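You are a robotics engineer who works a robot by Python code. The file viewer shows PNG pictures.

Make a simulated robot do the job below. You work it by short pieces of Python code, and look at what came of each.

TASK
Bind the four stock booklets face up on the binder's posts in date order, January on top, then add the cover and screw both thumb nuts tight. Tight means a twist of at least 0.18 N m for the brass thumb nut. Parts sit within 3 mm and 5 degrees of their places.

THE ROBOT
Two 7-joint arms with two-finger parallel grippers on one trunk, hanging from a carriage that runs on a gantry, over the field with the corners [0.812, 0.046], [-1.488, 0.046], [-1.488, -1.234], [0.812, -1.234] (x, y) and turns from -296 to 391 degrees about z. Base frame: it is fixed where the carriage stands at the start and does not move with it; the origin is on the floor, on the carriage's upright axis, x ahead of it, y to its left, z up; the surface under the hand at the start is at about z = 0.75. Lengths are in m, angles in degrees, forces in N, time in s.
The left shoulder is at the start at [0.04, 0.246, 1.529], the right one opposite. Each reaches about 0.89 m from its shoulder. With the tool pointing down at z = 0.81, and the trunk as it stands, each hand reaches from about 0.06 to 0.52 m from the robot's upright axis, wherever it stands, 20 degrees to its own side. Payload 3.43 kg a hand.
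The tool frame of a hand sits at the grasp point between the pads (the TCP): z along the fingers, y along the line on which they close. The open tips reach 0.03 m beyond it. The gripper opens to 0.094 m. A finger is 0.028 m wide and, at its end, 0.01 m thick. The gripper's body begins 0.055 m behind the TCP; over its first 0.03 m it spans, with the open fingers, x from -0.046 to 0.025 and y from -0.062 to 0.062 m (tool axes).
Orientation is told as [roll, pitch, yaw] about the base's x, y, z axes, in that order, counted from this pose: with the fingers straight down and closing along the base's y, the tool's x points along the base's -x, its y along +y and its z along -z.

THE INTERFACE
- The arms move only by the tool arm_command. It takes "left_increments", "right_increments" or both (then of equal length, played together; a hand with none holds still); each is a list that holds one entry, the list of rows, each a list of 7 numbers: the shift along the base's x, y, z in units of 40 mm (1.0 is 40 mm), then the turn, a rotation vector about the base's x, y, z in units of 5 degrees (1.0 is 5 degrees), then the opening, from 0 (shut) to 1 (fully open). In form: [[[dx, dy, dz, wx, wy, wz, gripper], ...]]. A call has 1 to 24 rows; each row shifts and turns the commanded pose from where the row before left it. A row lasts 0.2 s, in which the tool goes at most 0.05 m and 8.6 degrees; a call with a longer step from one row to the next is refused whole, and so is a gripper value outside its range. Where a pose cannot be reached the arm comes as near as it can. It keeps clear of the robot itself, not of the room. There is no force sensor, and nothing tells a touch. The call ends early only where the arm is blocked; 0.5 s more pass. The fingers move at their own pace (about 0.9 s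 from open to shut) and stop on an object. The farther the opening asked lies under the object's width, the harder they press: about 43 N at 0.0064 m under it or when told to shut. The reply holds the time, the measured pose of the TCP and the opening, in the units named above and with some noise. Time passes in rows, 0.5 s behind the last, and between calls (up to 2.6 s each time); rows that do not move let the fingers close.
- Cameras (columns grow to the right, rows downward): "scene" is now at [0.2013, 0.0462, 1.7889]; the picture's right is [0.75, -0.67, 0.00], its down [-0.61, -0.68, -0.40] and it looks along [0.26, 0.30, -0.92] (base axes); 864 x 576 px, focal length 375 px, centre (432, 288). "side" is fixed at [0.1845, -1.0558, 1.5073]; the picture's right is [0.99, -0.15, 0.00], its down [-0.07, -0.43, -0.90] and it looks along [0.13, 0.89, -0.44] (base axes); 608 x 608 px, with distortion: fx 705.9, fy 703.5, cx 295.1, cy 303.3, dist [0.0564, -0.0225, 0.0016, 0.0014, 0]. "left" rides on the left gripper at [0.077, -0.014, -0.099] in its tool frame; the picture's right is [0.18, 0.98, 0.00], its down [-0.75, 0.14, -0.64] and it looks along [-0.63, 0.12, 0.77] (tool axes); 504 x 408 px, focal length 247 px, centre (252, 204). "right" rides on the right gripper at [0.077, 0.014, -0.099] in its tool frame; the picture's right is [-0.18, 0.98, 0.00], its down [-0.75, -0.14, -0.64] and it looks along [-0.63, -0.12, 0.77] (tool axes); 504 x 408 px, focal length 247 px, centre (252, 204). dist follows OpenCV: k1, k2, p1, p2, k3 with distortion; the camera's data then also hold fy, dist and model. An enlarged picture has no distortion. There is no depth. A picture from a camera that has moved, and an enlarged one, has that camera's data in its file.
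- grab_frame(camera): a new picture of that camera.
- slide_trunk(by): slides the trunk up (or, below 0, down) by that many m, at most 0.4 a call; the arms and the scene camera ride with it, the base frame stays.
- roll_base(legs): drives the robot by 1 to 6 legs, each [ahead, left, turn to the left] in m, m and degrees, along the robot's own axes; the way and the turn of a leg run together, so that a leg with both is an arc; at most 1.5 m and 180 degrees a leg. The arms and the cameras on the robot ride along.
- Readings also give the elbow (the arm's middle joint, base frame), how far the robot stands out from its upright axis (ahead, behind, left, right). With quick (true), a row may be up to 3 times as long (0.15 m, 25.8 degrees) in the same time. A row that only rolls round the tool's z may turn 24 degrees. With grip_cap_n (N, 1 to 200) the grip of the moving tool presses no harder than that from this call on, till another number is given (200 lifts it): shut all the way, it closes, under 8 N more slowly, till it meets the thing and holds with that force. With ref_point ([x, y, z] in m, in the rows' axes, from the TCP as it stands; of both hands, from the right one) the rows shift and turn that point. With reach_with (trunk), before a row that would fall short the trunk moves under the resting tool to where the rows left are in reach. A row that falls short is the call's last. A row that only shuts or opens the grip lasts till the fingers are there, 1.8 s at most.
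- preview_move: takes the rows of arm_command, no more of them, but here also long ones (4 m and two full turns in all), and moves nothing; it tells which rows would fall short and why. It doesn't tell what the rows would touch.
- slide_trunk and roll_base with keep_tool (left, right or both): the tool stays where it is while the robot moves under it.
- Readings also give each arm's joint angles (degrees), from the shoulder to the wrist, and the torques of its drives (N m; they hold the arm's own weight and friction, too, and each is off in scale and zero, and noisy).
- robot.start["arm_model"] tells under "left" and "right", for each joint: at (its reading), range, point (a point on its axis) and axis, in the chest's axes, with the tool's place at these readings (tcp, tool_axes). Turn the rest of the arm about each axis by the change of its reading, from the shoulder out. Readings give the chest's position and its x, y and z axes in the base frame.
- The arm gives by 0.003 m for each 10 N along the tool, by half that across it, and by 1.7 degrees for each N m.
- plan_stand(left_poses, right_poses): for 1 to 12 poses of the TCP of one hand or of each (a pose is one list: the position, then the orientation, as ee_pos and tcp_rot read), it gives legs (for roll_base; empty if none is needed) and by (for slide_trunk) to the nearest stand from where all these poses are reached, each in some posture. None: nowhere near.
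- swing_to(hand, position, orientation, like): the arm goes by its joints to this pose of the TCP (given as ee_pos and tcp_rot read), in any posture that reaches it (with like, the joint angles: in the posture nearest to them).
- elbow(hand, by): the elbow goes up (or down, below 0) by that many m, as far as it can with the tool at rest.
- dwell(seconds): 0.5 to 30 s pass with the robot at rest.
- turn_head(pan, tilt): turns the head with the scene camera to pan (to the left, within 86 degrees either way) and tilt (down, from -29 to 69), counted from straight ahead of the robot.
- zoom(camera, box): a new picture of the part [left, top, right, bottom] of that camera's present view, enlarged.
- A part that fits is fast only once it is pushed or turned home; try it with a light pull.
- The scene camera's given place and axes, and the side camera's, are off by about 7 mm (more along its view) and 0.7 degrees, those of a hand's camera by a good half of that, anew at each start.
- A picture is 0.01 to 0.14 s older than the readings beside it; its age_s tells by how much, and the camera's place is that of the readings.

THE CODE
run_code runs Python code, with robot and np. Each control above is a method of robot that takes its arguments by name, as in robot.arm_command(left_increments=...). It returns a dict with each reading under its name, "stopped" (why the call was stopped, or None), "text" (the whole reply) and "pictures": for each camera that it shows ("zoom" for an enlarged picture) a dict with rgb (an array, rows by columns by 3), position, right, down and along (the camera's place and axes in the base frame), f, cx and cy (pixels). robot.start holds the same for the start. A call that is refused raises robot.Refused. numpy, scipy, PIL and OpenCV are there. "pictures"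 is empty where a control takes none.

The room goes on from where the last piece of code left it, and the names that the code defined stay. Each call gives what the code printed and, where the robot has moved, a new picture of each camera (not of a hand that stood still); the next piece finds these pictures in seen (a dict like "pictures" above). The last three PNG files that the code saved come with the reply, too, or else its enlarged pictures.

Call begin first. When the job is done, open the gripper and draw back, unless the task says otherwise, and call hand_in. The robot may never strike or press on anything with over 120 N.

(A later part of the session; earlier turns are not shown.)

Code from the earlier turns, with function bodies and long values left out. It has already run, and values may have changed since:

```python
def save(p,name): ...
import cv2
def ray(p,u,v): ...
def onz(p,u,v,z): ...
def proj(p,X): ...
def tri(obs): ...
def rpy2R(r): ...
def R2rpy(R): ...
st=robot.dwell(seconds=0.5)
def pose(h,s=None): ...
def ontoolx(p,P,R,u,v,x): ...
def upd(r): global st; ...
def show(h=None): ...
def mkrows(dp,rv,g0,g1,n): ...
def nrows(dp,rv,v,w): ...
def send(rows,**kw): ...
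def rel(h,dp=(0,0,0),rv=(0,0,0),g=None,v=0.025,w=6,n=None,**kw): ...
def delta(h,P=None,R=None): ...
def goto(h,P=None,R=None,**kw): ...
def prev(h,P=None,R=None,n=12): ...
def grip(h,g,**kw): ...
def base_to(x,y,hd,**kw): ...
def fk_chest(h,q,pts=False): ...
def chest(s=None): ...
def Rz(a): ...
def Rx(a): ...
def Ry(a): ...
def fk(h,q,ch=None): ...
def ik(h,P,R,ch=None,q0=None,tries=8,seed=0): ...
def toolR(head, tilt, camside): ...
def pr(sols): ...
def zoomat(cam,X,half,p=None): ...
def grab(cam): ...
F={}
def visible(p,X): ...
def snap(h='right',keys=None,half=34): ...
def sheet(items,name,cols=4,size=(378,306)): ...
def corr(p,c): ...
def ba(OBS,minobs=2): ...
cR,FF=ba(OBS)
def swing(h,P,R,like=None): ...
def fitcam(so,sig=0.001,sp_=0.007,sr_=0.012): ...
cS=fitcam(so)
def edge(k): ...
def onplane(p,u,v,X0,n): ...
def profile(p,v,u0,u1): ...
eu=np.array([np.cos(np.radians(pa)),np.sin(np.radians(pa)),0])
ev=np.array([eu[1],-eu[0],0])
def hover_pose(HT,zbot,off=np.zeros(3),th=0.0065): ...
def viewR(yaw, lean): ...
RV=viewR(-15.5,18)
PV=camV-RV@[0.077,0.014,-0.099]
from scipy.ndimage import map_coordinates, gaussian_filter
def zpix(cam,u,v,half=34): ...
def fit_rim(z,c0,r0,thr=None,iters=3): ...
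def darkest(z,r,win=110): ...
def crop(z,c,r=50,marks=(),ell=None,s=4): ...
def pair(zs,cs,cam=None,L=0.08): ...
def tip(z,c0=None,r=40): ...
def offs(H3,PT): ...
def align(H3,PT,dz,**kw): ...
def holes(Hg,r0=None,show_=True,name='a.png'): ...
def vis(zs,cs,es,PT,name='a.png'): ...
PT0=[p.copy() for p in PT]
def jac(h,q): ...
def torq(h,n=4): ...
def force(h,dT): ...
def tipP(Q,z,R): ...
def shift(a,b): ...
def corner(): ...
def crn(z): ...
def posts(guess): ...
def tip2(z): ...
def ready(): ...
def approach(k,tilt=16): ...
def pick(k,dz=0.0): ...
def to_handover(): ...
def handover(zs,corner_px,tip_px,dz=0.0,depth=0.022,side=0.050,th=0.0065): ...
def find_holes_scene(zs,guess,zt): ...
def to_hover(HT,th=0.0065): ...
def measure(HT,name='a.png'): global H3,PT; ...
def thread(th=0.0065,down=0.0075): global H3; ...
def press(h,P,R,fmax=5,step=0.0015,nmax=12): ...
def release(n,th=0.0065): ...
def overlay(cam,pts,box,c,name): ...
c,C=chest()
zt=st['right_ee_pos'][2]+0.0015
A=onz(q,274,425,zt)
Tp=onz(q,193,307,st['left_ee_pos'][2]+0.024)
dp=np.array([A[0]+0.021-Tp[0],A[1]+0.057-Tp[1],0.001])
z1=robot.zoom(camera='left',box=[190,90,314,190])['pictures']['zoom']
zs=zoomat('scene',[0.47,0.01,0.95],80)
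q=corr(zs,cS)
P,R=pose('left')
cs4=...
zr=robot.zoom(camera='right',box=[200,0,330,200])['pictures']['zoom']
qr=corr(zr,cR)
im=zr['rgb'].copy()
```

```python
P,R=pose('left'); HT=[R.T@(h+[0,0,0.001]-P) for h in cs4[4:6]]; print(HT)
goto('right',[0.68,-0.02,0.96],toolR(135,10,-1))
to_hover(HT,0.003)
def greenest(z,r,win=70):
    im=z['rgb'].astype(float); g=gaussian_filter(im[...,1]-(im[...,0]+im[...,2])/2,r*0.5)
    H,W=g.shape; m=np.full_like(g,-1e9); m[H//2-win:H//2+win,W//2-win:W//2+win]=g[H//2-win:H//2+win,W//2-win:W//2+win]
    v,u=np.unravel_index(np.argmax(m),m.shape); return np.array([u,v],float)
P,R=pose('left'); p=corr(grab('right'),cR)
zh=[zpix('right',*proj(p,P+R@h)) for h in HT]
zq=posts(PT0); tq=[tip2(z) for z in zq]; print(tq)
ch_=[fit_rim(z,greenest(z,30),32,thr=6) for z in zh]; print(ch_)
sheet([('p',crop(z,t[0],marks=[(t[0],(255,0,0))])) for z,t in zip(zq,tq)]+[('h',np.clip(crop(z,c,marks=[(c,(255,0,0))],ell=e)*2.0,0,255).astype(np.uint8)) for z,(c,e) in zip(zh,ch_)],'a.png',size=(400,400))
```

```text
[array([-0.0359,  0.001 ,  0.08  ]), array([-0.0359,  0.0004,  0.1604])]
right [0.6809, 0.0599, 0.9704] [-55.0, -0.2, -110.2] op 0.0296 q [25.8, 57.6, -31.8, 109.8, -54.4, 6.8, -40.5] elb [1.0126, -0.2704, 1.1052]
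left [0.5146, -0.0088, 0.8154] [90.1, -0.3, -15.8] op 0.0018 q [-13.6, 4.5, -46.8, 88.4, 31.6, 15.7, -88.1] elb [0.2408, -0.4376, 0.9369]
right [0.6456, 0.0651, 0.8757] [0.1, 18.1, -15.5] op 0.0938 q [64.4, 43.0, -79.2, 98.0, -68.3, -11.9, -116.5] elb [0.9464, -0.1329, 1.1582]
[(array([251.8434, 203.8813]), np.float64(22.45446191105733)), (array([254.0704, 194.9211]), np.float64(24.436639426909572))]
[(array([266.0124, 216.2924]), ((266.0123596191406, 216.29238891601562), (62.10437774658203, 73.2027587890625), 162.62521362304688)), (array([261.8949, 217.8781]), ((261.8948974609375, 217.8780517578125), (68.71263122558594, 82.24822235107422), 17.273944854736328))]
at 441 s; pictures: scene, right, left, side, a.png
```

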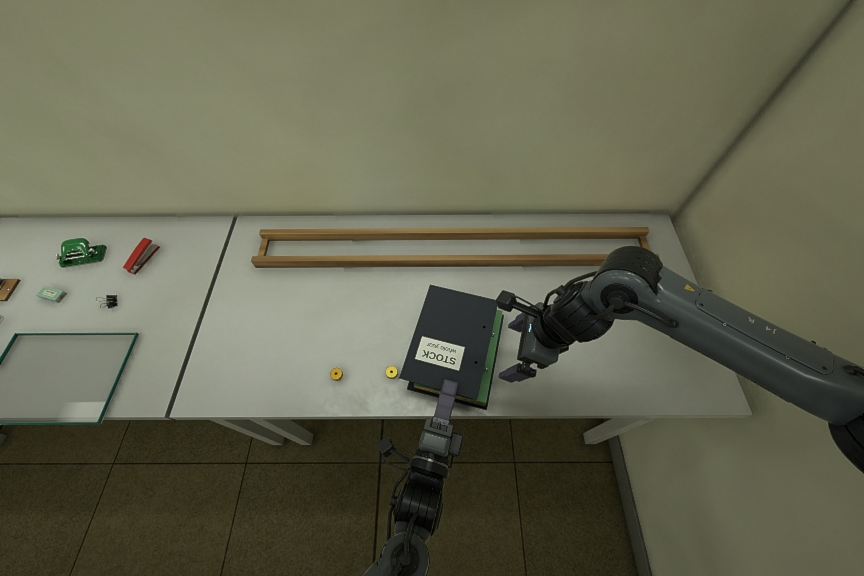

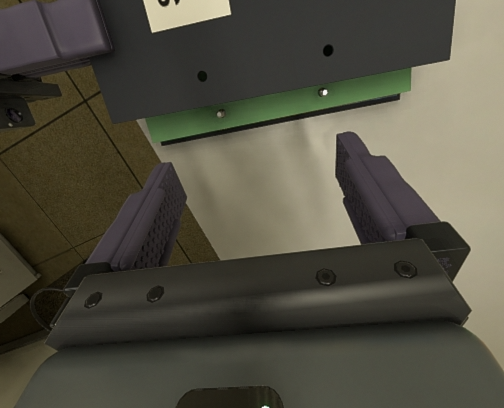

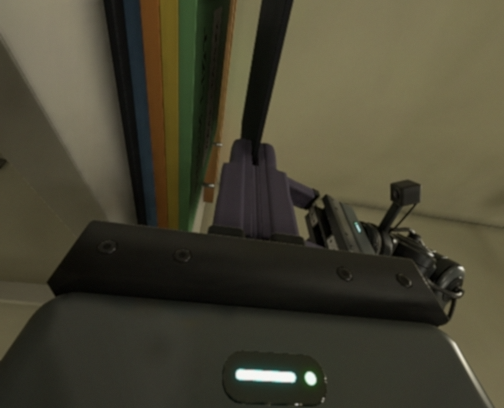

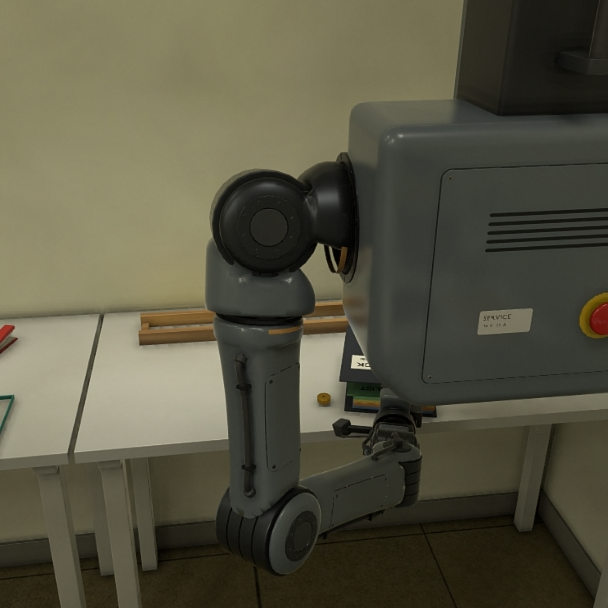

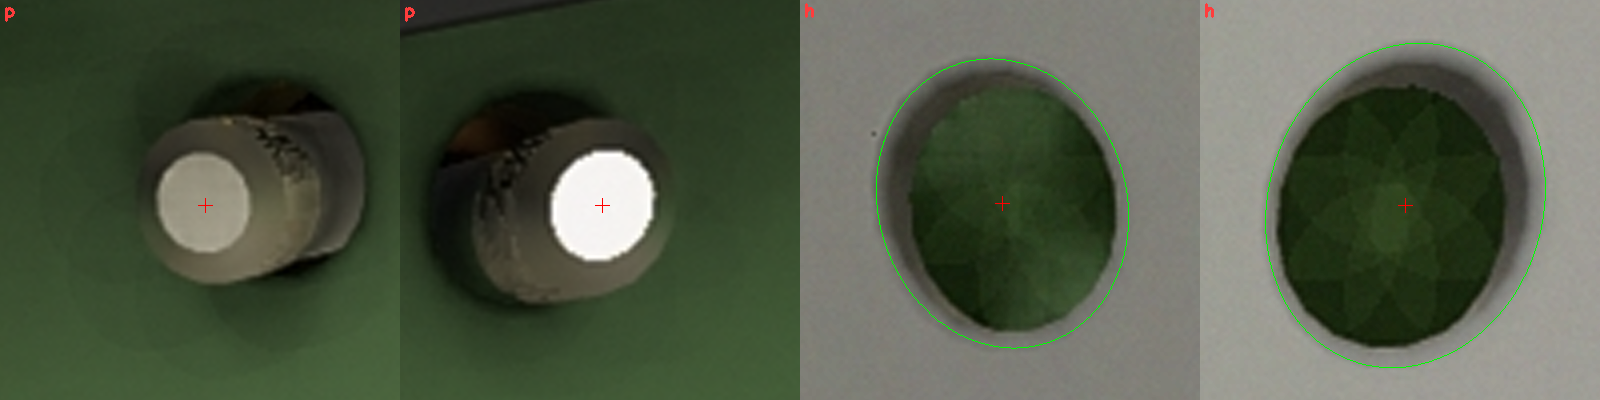

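```python
PT=pair(zq,[t[0] for t in tq]); H3=pair(zh,[c for c,e in ch_]); print(PT,H3,offs(H3,PT))
th=0.003
def holesC(dz):
    p=corr(grab('right'),cR); zs=[];cs=[];es=[]
    for t,d in zip(PT,dz):
        h=t+[0,0,d]; z=zpix('right',*proj(p,h)); r=0.0038*z['f']/((h-p['position'])@p['along'])
        c,e=fit_rim(z,(251.5,203.5),r,thr=6); zs.append(z);cs.append(c);es.append(e)
    return pair(zs,cs),zs,cs,es
gap=H3[0][2]-th-PT[0][2]
align(H3,PT,-(gap-0.004),v=0.006)
for it in range(6):
    H3,zs_,cs_,es_=holesC([0.007,0.007]); dm,da=offs(H3,PT); print(dm*1000,da)
    if np.linalg.norm(dm[:2])<0.0008 and abs(da)<0.6: break
    if abs(da)>=0.6: align(H3,PT,0,n=2)
    else: rel('left',[dm[0]*0.6,dm[1]*0.6,0],n=1)
vis(zs_,cs_,es_,PT); show('left')
save(robot.zoom(camera='left',box=[180,90,304,190])['pictures']['zoom'],'c.png')
```

```text
[array([0.597 , 0.0526, 0.7931]), array([0.6173, 0.13  , 0.7931])] [array([0.573 , 0.0582, 0.8162]), array([0.595 , 0.1351, 0.8162])] (array([ 0.0231, -0.0053, -0.0231]), np.float64(1.2187994592856295))
move [ 25.3607  -6.7787 -16.1276] turn 1.2187994592856295
[-0.8929  0.8586 -5.4999] -0.39793352574246543
[ 0.183  -0.0259 -4.8825] -0.4466923033321931
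left [0.5405, -0.0172, 0.7974] [89.9, -0.2, -14.3] op 0.0018 q [-13.3, -0.6, -47.5, 81.7, 33.9, 19.4, -89.0] elb [0.2705, -0.4376, 0.9369]
at 444 s; pictures: scene, left, side, a.png, c.png
```

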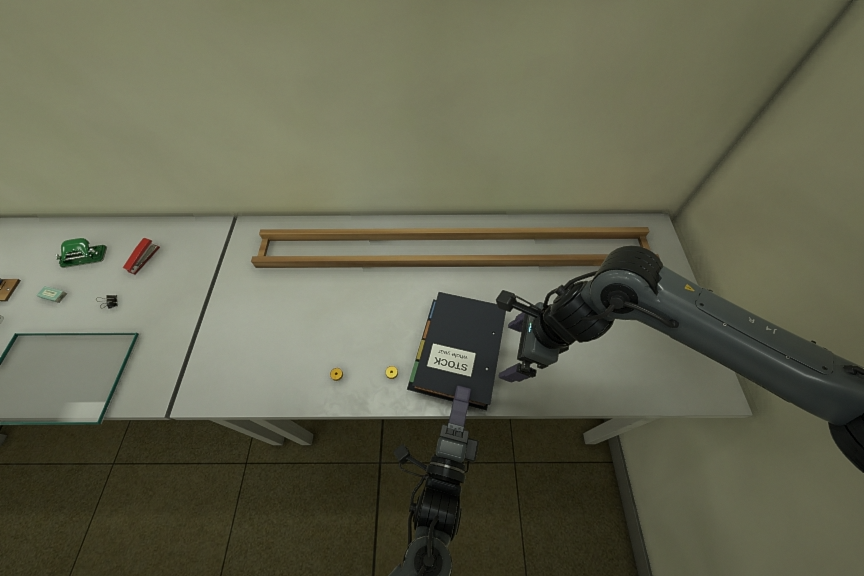

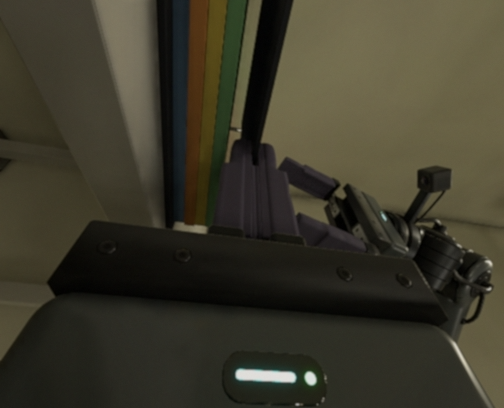

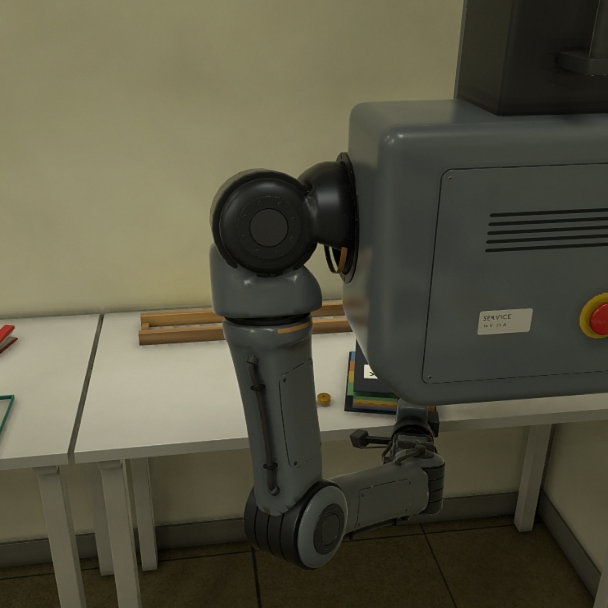

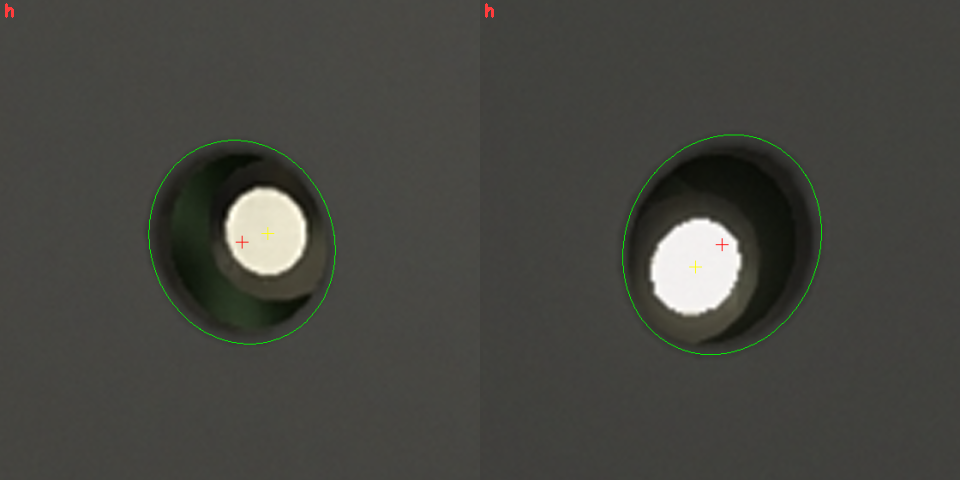

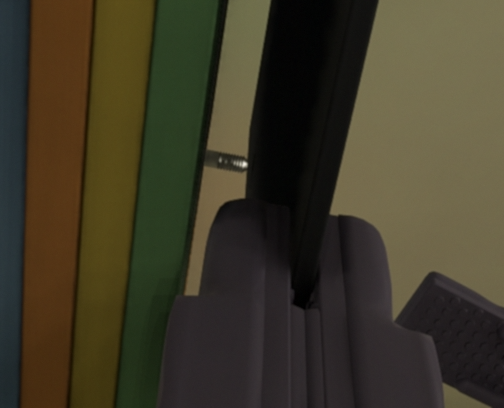

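```python
T0l=torq('left',3)
P,R=pose('left')
rel('left',[0,0,-0.0028],-2.2*ev,n=8,ref_point=[float(x) for x in 0.03*R[:,2]]); show('left'); print(force('left',torq('left',3)-T0l))
H3,zs_,cs_,es_=holesC([0.0005,-0.0025]); print(H3,offs(H3,PT)); vis(zs_,cs_,es_,PT)
save(robot.zoom(camera='left',box=[180,90,304,190])['pictures']['zoom'],'c.png')
```

```text
left [0.5409, -0.0173, 0.7967] [87.8, -0.2, -14.4] op 0.0018 q [-13.5, -0.4, -47.5, 83.0, 33.7, 16.6, -89.7] elb [0.2704, -0.4382, 0.9341]
[ 0.0765  0.4623 -0.0411]
[array([0.5971, 0.0529, 0.7931]), array([0.6169, 0.1304, 0.7931])] (array([ 0.0001, -0.0003, -0.    ]), np.float64(-0.4072625282666351))
at 448 s; pictures: scene, side, a.png, c.png
```

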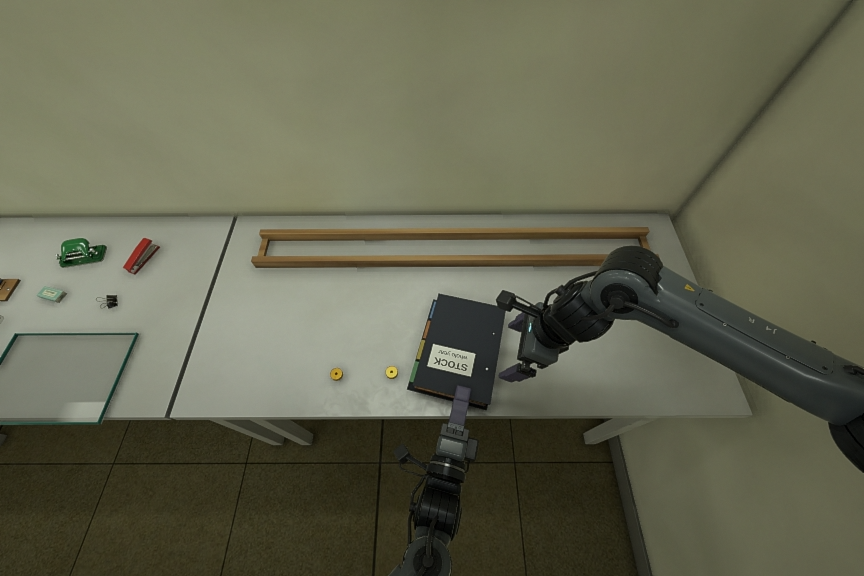

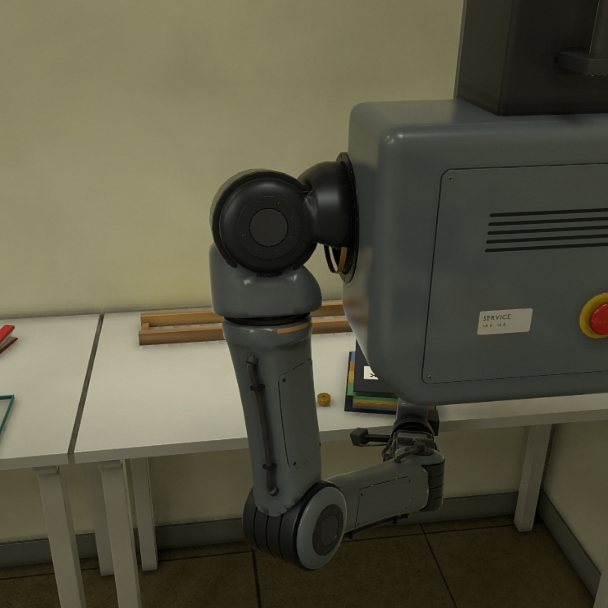

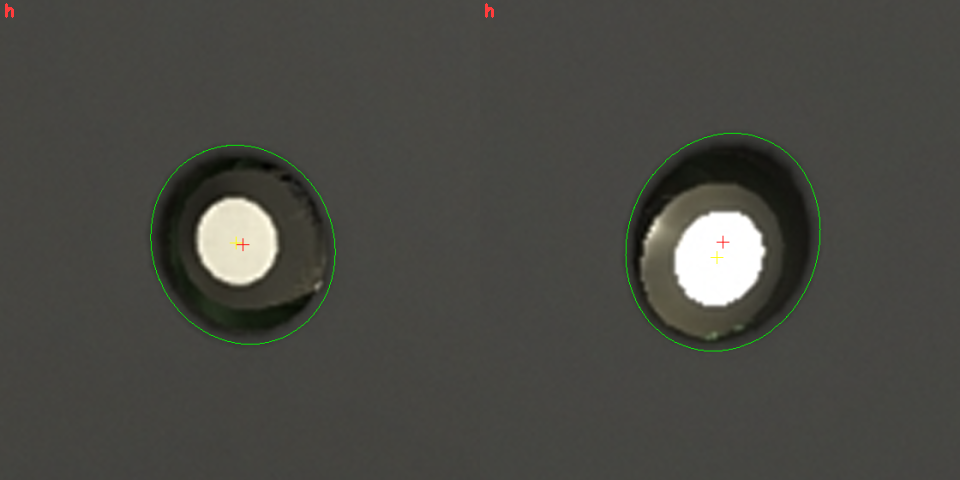

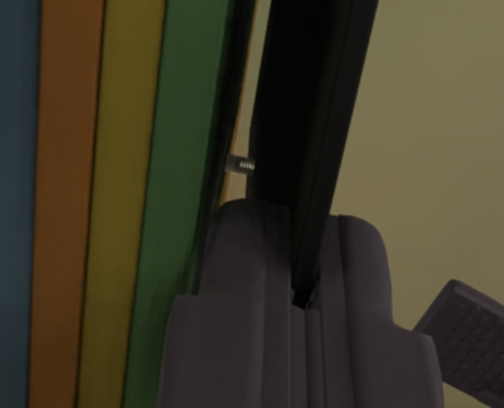

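```python
P,R=pose('left')
rel('left',[0,0,0],-0.6*ev,n=3,ref_point=[float(x) for x in 0.03*R[:,2]])
rel('left',[0,0,0.0012],g=0.0078/0.094,n=4); rel('left',n=3); show('left'); print(force('left',torq('left',3)-T0l))
H3,zs_,cs_,es_=holesC([0.0005,-0.004]); print(H3,offs(H3,PT)); vis(zs_,cs_,es_,PT)
save(robot.zoom(camera='left',box=[180,90,304,190])['pictures']['zoom'],'c.png')
```

```text
left [0.5402, -0.0155, 0.7989] [87.4, -0.3, -14.6] op 0.0087 q [-13.6, 0.0, -47.6, 84.1, 33.5, 15.5, -89.8] elb [0.2673, -0.4395, 0.9381]
[0.1153 0.2286 0.8501]
[array([0.5964, 0.0529, 0.7909]), array([0.6176, 0.1301, 0.7909])] (array([ 0.0001, -0.0002,  0.0022]), np.float64(0.6984873405952366))
at 452 s; pictures: scene, left, side, a.png, c.png
```

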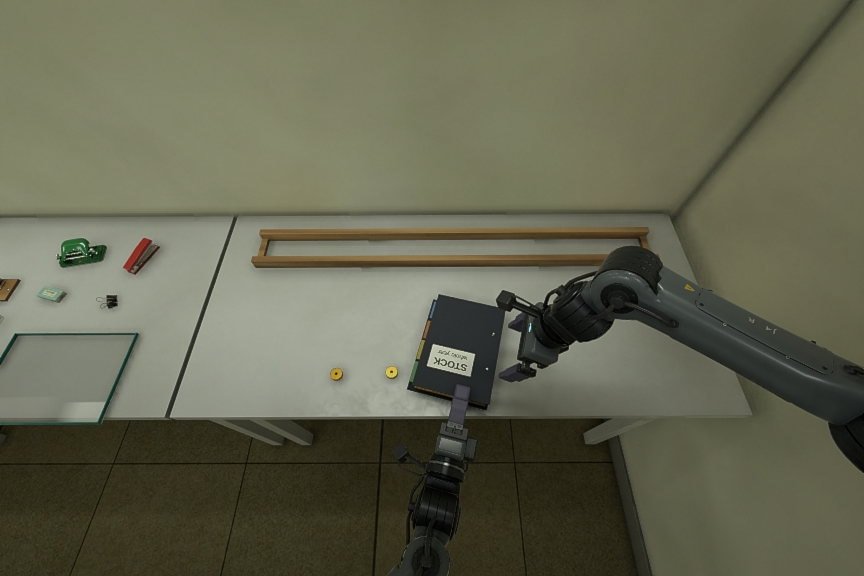

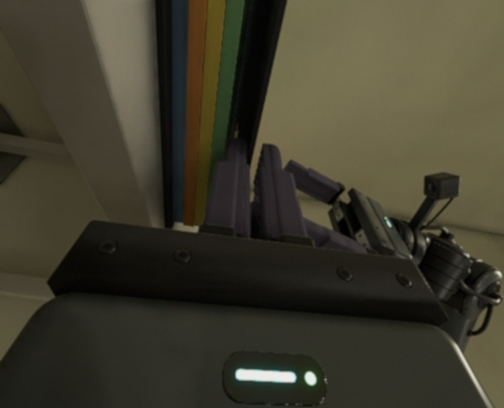

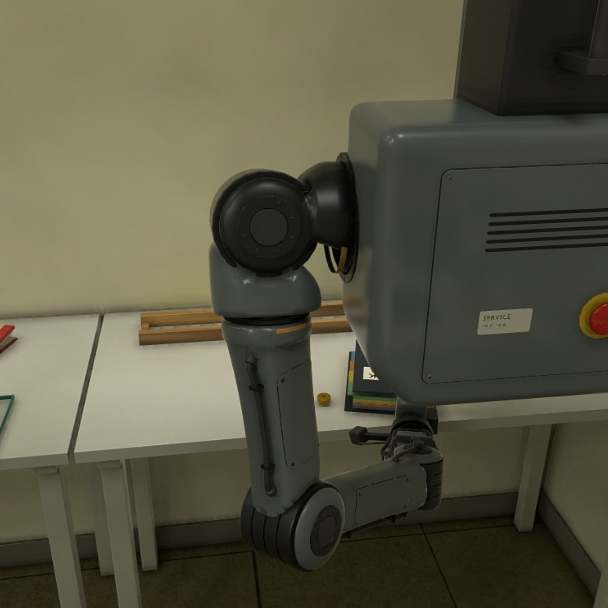

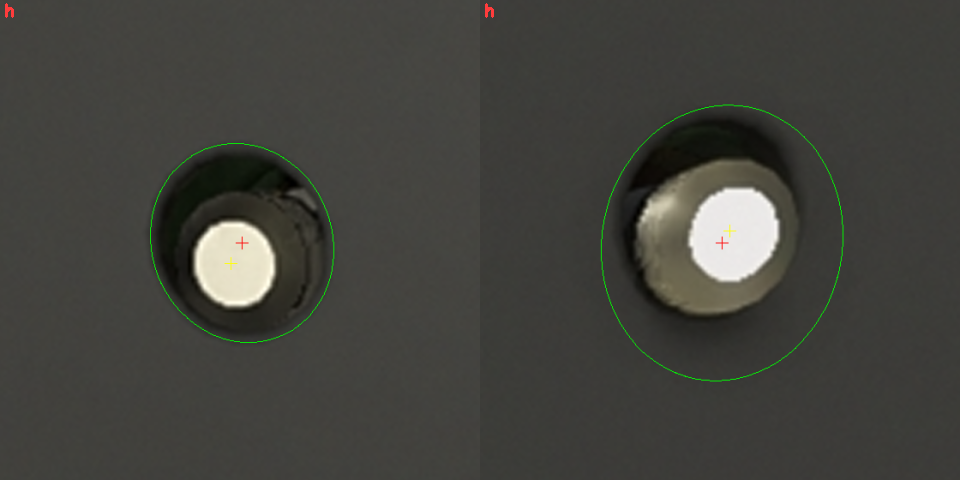

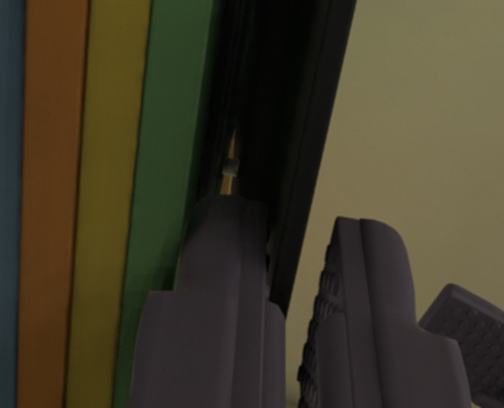

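```python
Q=PT[1]+0.045*eu-0.035*ev
T0=press('right',tipP(Q,0.770+0.0195+0.0035,RV),RV)
assert T0 is not None
c0=corner()
P,R=pose('left'); back=-R[:,2]*[1,1,0]; back/=np.linalg.norm(back)
rel('left',0.008*back,v=0.002); c1=corner(); s=shift(crn(c0),crn(c1)); print(s)
assert np.linalg.norm(s)<8
rel('left',0.018*back,v=0.002); rel('left',0.02*back,v=0.005); show('left')
save(robot.zoom(camera='left',box=[140,20,360,200])['pictures']['zoom'],'b.png')
rel('right',[0,0,0.05],v=0.015); goto('right',PV,RV,g=1.0)
zq=posts(PT0); tq=[tip2(z) for z in zq]; print(tq); PT=pair(zq,[t[0] for t in tq]); print(PT,offs(PT,PT0))
save(robot.zoom(camera='right',box=[120,0,420,180])['pictures']['zoom'],'a.png')
```

```text
[0.6061, 0.1823, 0.822] [-0.1  0.2  0.1]
[0.6053, 0.1805, 0.8211] [0.1 0.3 0.2]
[0.6058, 0.1802, 0.8195] [ 0.  -0.2  2.2]
[0.6058, 0.1802, 0.8194] [ 0.5 -0.7  3.5]
[0.6058, 0.1804, 0.8192] [ 0.5 -2.2  7.8]
[0.1472 0.4149]
left [0.5289, -0.0601, 0.7988] [87.3, -0.3, -14.5] op 0.0086 q [-19.1, 3.2, -49.5, 88.7, 35.4, 17.7, -90.6] elb [0.2502, -0.4716, 0.9432]
[(array([256.699 , 191.6368]), np.float64(22.623931952327283)), (array([258.3098, 182.2222]), np.float64(24.410573670769317))]
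[array([0.5958, 0.0537, 0.7922]), array([0.6161, 0.1311, 0.7922])] (array([ 0.0015, -0.0014, -0.    ]), np.float64(-0.6641474359841336))
at 469 s; pictures: scene, left, side, b.png, a.png
```

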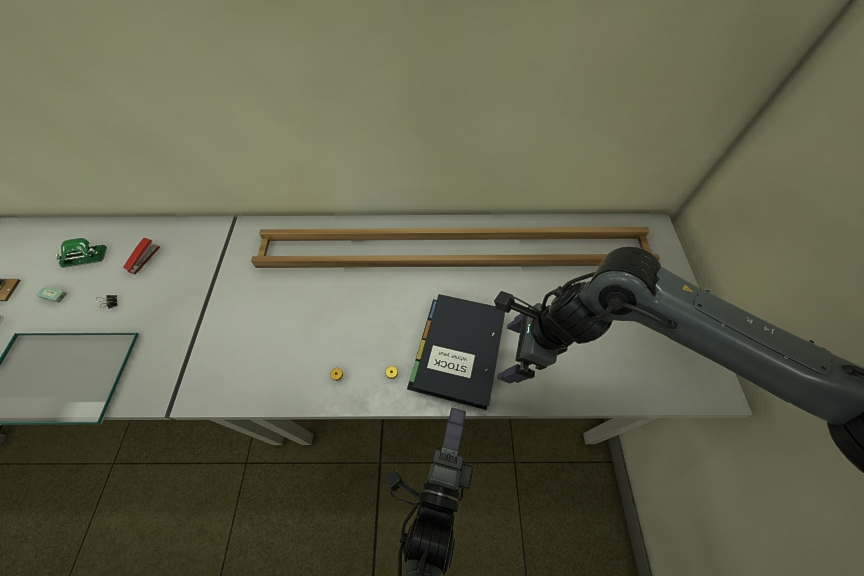

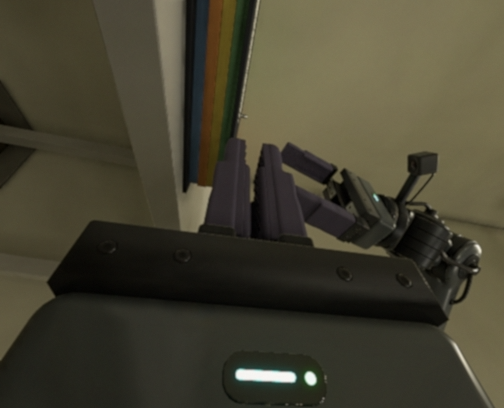

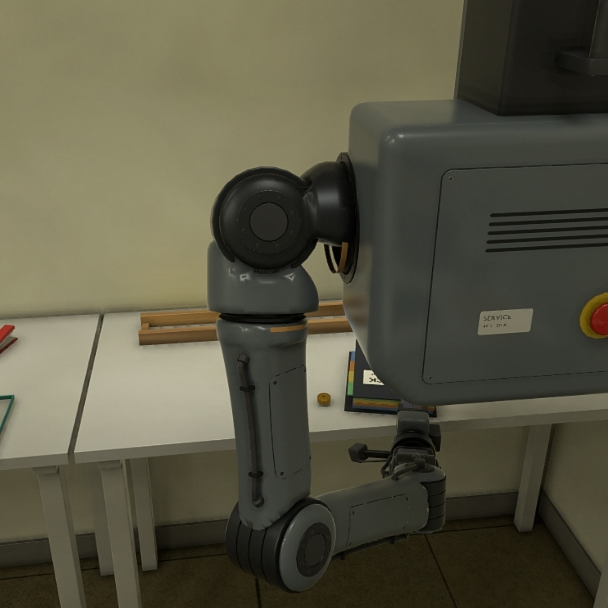

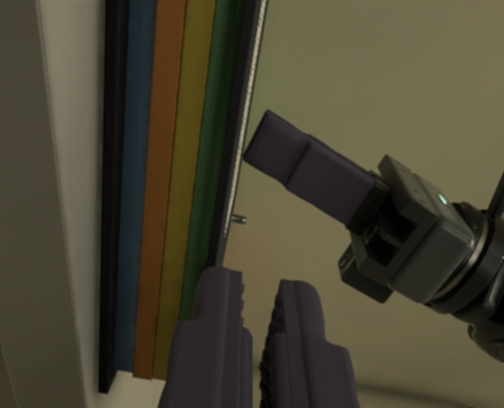

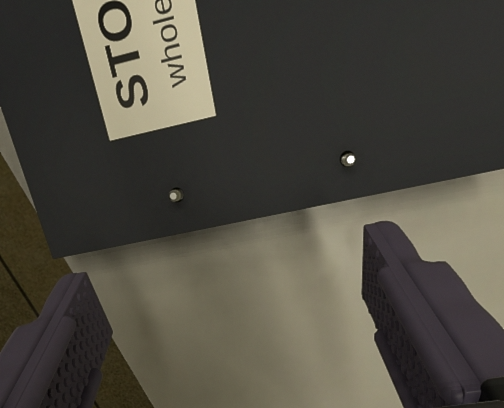

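```python
ready(); upd(robot.elbow(hand='right',by=-0.04))
upd(robot.slide_trunk(by=0.14))
base_to(0.36,-0.28,90); show()
Rn=rpy2R([0,0,165]); Pn=np.array([0.40,0.057,0.95])
s=ik('right',Pn,Rn); pr(s)
for yaw in (230,165,90,0,-60):
    print(yaw); pr(ik('right',np.array([0.597,0.052,0.82]),rpy2R([0,0,yaw]),q0=[-10,10,-15,90,0,-80,100-yaw],tries=0))
```

```text
right [0.6785, 0.0704, 0.959] [-45.2, -0.1, -129.6] op 0.0282 q [41.0, 63.4, -54.1, 118.0, -44.0, -13.7, -17.2] elb [1.029, -0.2517, 1.1479]
left [0.2744, 0.0309, 0.9501] [90.3, 0.0, 0.2] op 0.0304 q [-21.3, 26.2, -28.5, 121.6, 36.1, -6.1, -81.3] elb [0.1079, -0.4676, 0.9713]
right [0.6906, 0.0601, 0.9505] [-90.0, -0.3, 179.6] op 0.0282 q [4.9, 40.6, -61.1, 115.7, 62.4, -16.9, -71.8] elb [0.9378, -0.3393, 1.0004]
base [0.4913, -0.4145, 89.8] chest [0.4916, -0.4203, 1.2697] t 481.2
left [0.1452, 0.1688, 1.0895] [90.3, 0.0, 0.0] op 0.0304 q [-21.6, 25.7, -28.0, 121.9, 35.5, -6.2, -81.6] elb [-0.0188, -0.3348, 1.1065]
right [0.5618, 0.1975, 1.0896] [-90.0, -0.3, 179.6] op 0.0282 q [-11.9, 28.2, -36.5, 117.9, 42.5, -10.5, -79.8] elb [0.7515, -0.2829, 1.1034]
base [0.3612, -0.2802, 89.8] chest [0.3613, -0.2841, 1.4093] t 486.7
    [  81.   12. -117.  105.  -64.  -16.  106.] marg 20 elbow [0.6537 0.0865 1.3436]
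    [   1.    6.  -43.  109.   20. -107.  -51.] marg 8 elbow [ 0.6247 -0.2143  1.0708]
230
    [-12.   4.   3.  97. -49. -83. -94.] marg 27 elbow [ 0.6357 -0.2813  1.0722]
165
    [-12.   4.   3.  98. -43. -84. -35.] marg 27 elbow [ 0.6308 -0.2866  1.0725]
90
    [-13.   3.   3.  98. -40. -84.  37.] marg 26 elbow [ 0.6285 -0.2892  1.0727]
0
    [-15.  -0.  -4. 100.  16. -85.  79.] marg 23 elbow [ 0.6033 -0.3025  1.0741]
-60
    [-13.  -3.  -7.  97.  44. -84. 113.] marg 20 elbow [ 0.5864 -0.2873  1.0724]
at 487 s; pictures: scene, right, left, side
```

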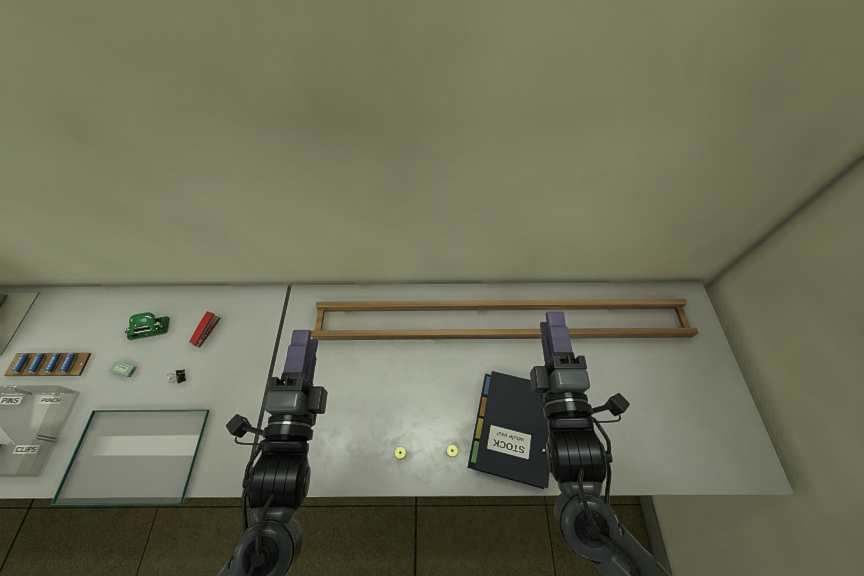

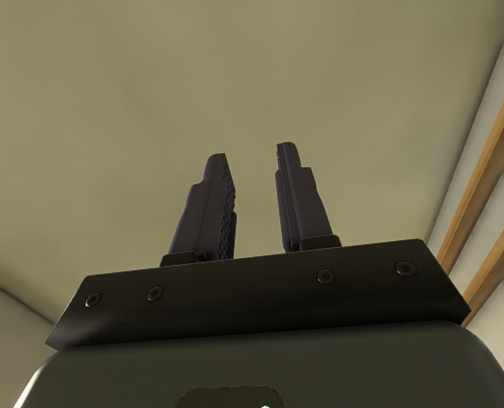

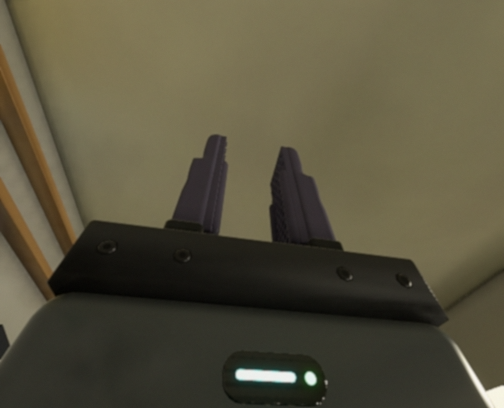

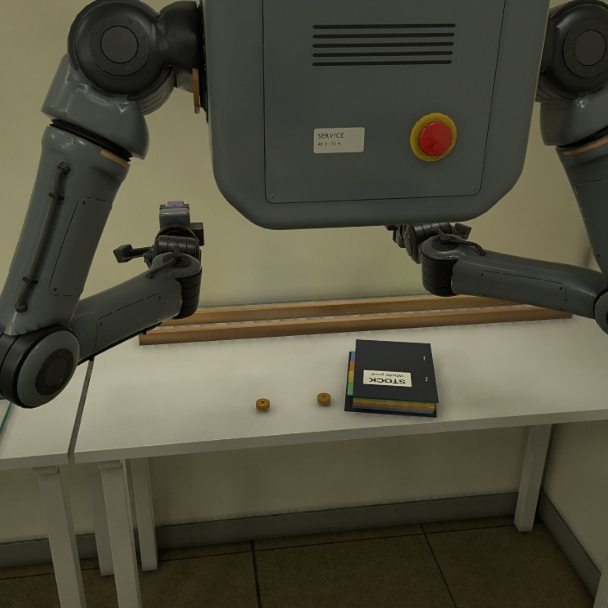

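```python
prev('right',[0.50,0.10,0.90],Rn,n=16)
goto('right',[0.50,0.10,0.90],Rn,g=0.05/0.094); show('right')
goto('right',[0.40,0.057,0.83],Rn); show('right')
zn=zoomat('right',F['n2'],40); save(cv2.resize(zn['rgb'],None,fx=2,fy=2,interpolation=cv2.INTER_CUBIC),'a.png')
```

```text
every row is in reach
right [0.5007, 0.0997, 0.9006] [0.3, 0.0, 165.1] op 0.0504 q [4.9, 10.6, -39.3, 99.0, 62.4, -103.0, -97.7] elb [0.6517, -0.1872, 1.0725]
right [0.3983, 0.0584, 0.8295] [-0.3, -0.3, 165.0] op 0.0504 q [-1.4, -6.0, -39.7, 84.5, 62.3, -83.7, -97.4] elb [0.5519, -0.2269, 1.0743]
at 492 s; pictures: scene, right, side, a.png
```

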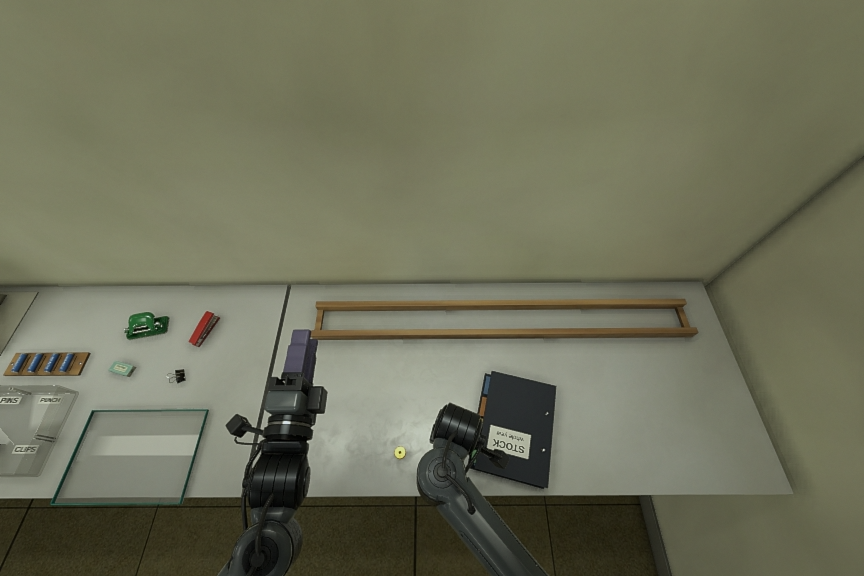

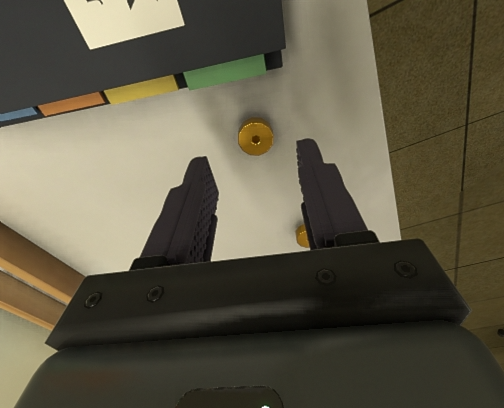

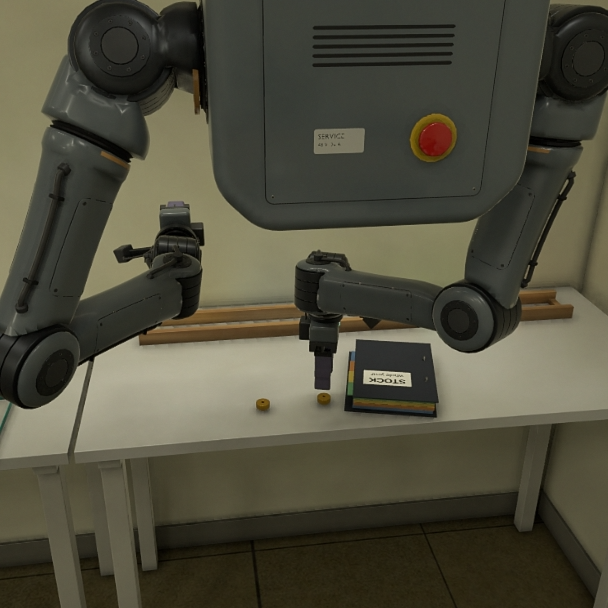

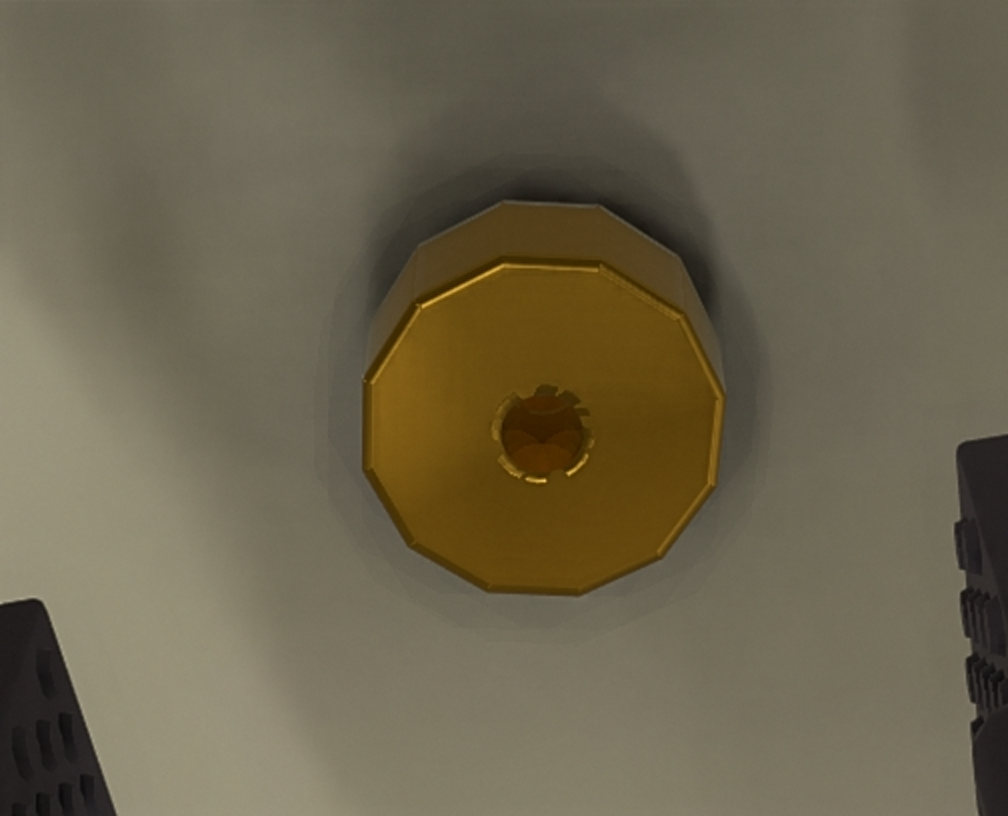

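```python
q=corr(zn,cR)
V=np.array([onz(q,u/2,v/2,0.7612) for u,v in [(504,260),(601,263),(685,315),(724,397),(716,486),(662,557),(581,595),(488,591),(409,545),(364,468),(363,380),(417,304)]])
cn=V.mean(0); rr=np.linalg.norm(V-cn,axis=1); an=np.degrees(np.arctan2(*(V-cn)[:,1::-1].T))
print(cn,rr.round(4),(an%30).round(1))
print('bottom vertices',[onplane(q,u/2,v/2,V[i],np.cross([0,0,1],V[0]-V[1])) for i,(u,v) in enumerate([(504,201),(600,205)])])
P,R=pose('right'); print(R.T@(cn-P))
```

```text
[0.3988 0.0556 0.7612] [0.0128 0.0129 0.013  0.0129 0.013  0.0129 0.013  0.013  0.013  0.013  0.0131 0.0127] [16.4 17.  16.5 17.  16.9 16.9 17.2 16.6 16.2 16.1 16.8 16.8]
bottom vertices [array([0.4113, 0.0528, 0.7504]), array([0.4082, 0.0468, 0.7506])]
[0.0015 0.0029 0.0683]
at 492 s; pictures: none, as the robot has not moved
```

```python
def nutfit(z,zt,guess,ang0=None):
    """fit the 12-gon rim of the nut's top; returns centre (world), circumradius, vertex angle"""
    q=corr(z,cR); im=gaussian_filter(z['rgb'].astype(float),(0.7,0.7,0))
    return q,im
Rn=rpy2R([0,0,181.7])
goto('right',[cn[0],cn[1],0.80],Rn,g=0.042/0.094,v=0.01); show('right')
goto('right',[cn[0],cn[1],0.7835],Rn,v=0.005); show('right')
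zn=zoomat('right',cn,55); 
def nutov(z,c,ang,name,rad=0.013,h=0.012,s=2):
    q=corr(z,cR); im=cv2.resize(z['rgb'],None,fx=s,fy=s,interpolation=cv2.INTER_CUBIC)
    for k in range(12):
        a=np.radians(ang+30*k)
        for dz,col in ((0,(255,0,0)),(-h,(0,128,255))):
            cv2.circle(im,tuple(int(round(x*s)) for x in proj(q,c+[rad*np.cos(a),rad*np.sin(a),dz])),2,col,-1)
    cv2.drawMarker(im,tuple(int(round(x*s)) for x in proj(q,c)),(255,0,0),cv2.MARKER_CROSS,12,1)
    save(im,name)
nutov(zn,cn,16.7,'a.png'); save(zoomat('side',cn,50),'b.png')
```

```text
right [0.4007, 0.0546, 0.8005] [0.0, 0.3, -178.4] op 0.0423 q [-3.9, -7.0, -35.4, 81.5, 48.8, -79.0, -104.7] elb [0.5454, -0.241, 1.0718]
right [0.3983, 0.0547, 0.7851] [0.0, -0.3, -178.3] op 0.0423 q [-4.7, -9.5, -31.4, 78.6, 44.8, -75.2, -104.4] elb [0.5351, -0.2439, 1.0749]
at 495 s; pictures: scene, right, side, a.png, b.png
```

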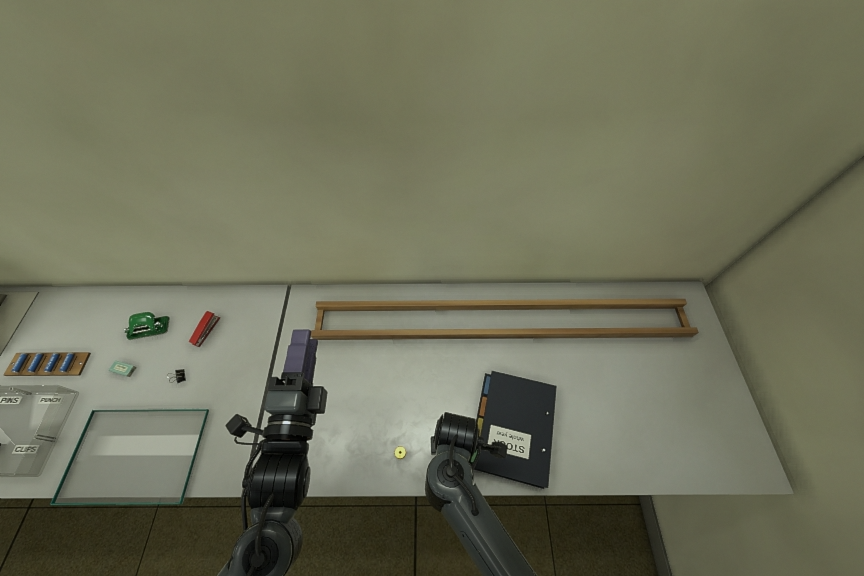

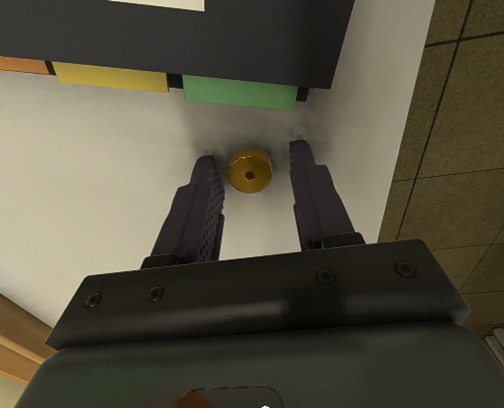

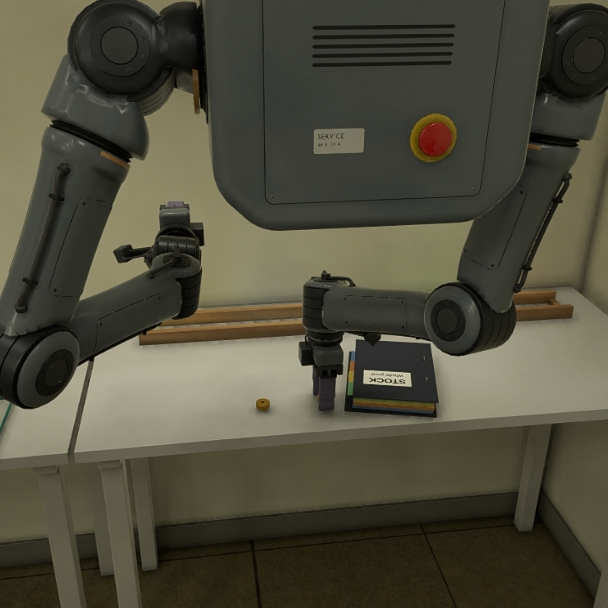

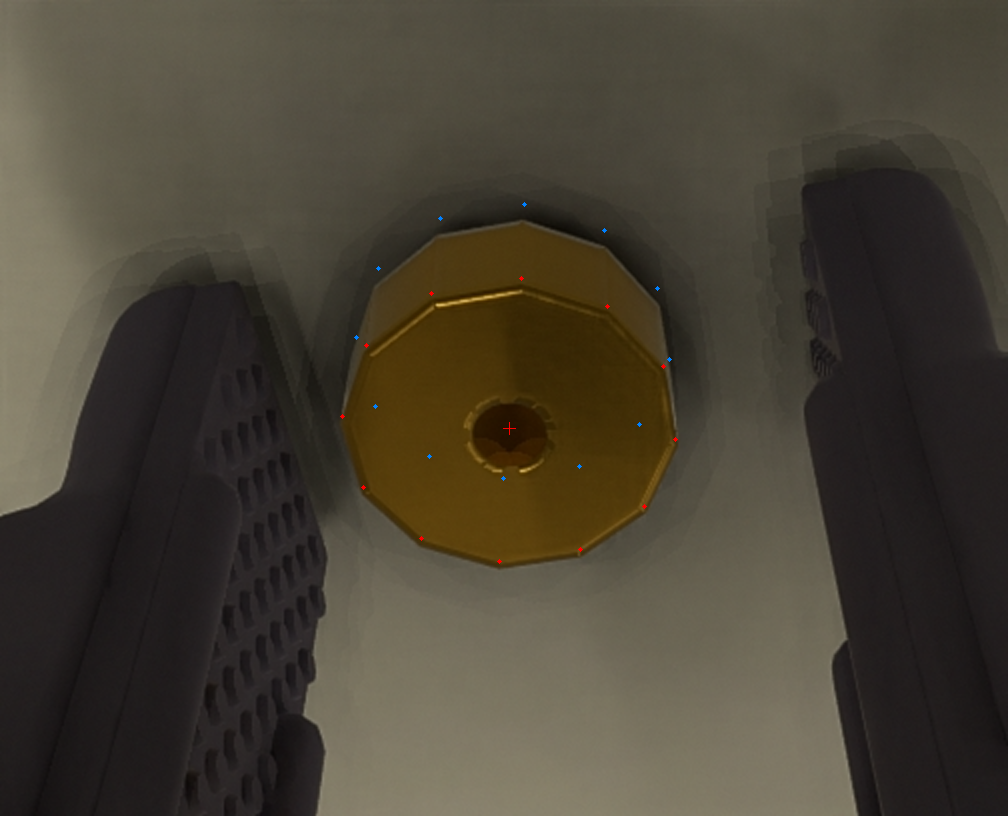

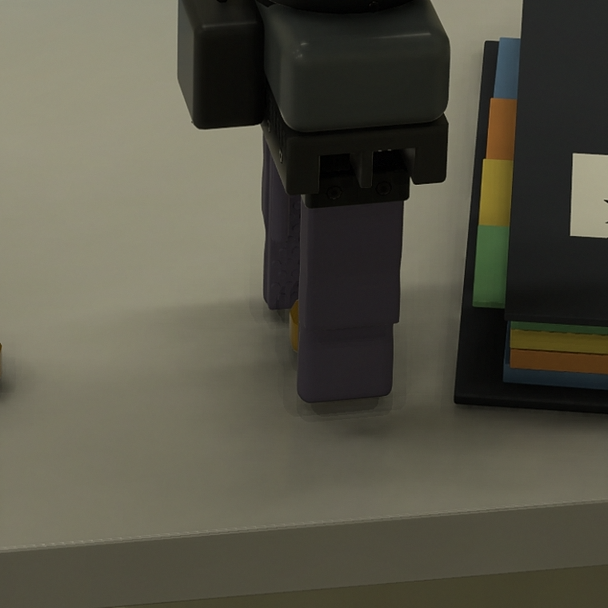

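```python
CT=np.array([0.077,0.014,-0.099])
def camtool(z):
    """picture with its camera given in the right tool's frame (calibrated)"""
    al=np.array([-0.6312,-0.1184,0.7665]); rt=np.array([-0.1843,0.9829,0.0]); al/=np.linalg.norm(al); rt-=al*(rt@al); rt/=np.linalg.norm(rt)
    q=dict(z); q['position']=CT.copy(); q['right']=rt; q['along']=al; q['down']=np.cross(al,rt); return corr(q,cR)
qt=camtool(zn); print(qt['position'])
a=[ray(qt,u/2,v/2) for u,v in [(238,283),(803,186)]]
d=[x[1]/x[1][2] for x in a]; h=0.0423/np.linalg.norm(d[0]-d[1]); print('finger tip corners',[a[0][0]+h*x for x in d])
Vp=[(521,287),(609,312),(665,371),(677,440),(646,510),(583,554),(500,568),(419,545),(361,493),(343,422),(368,352),(435,301)]
def nut_tool(z,Vp,s=2):
    qt=camtool(z); d=np.array([ray(qt,u/s,v/s)[1] for u,v in Vp]); d=d/d[:,2:3]
    c=d.mean(0); r=np.linalg.norm(d-c,axis=1); h=0.013/r.mean()
    return qt['position']+h*c,r*h,(np.degrees(np.arctan2(*(d-c)[:,1::-1].T))%30)
print(nut_tool(zn,Vp))
```

```text
[ 0.0766  0.016  -0.0979]
finger tip corners [array([ 0.0158, -0.0199,  0.0249]), array([0.0159, 0.0224, 0.0249])]
(array([ 0.0006, -0.002 ,  0.0223]), array([0.0128, 0.013 , 0.0131, 0.013 , 0.013 , 0.013 , 0.0131, 0.0132, 0.0133, 0.013 , 0.0129, 0.0128]), array([14.726 , 15.3397, 14.8497, 12.88  , 14.2683, 14.0508, 14.9937, 15.6893, 15.2935, 15.007 , 14.7452, 15.4033]))
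at 495 s; pictures: none, as the robot has not moved
```

```python
P,R=pose('right')
rel('right',R@[0.0005,-0.0022,0.0018],n=3)
grip('right',0.030/0.094); grip('right',0.0,grip_cap_n=25); rel('right',n=3); show('right')
rel('right',[0,0,0.06],v=0.012); show('right')
BOXN=[195,120,310,213]
zn=robot.zoom(camera='right',box=BOXN)['pictures']['zoom']; save(cv2.resize(zn['rgb'],None,fx=2,fy=2,interpolation=cv2.INTER_CUBIC),'a.png')
P,R=pose('right'); save(zoomat('side',P-[0,0,0.02],50),'b.png')
```

```text
right [0.4003, 0.0562, 0.7837] [-0.1, -0.1, -178.1] op 0.0241 q [-4.6, -9.5, -31.1, 78.3, 44.3, -75.1, -104.4] elb [0.5378, -0.2416, 1.074]
right [0.398, 0.0559, 0.8414] [0.0, -0.2, -178.1] op 0.0241 q [-0.8, -1.1, -43.4, 89.1, 53.3, -88.6, -101.8] elb [0.5795, -0.2277, 1.0687]
at 500 s; pictures: scene, right, side, a.png, b.png
```

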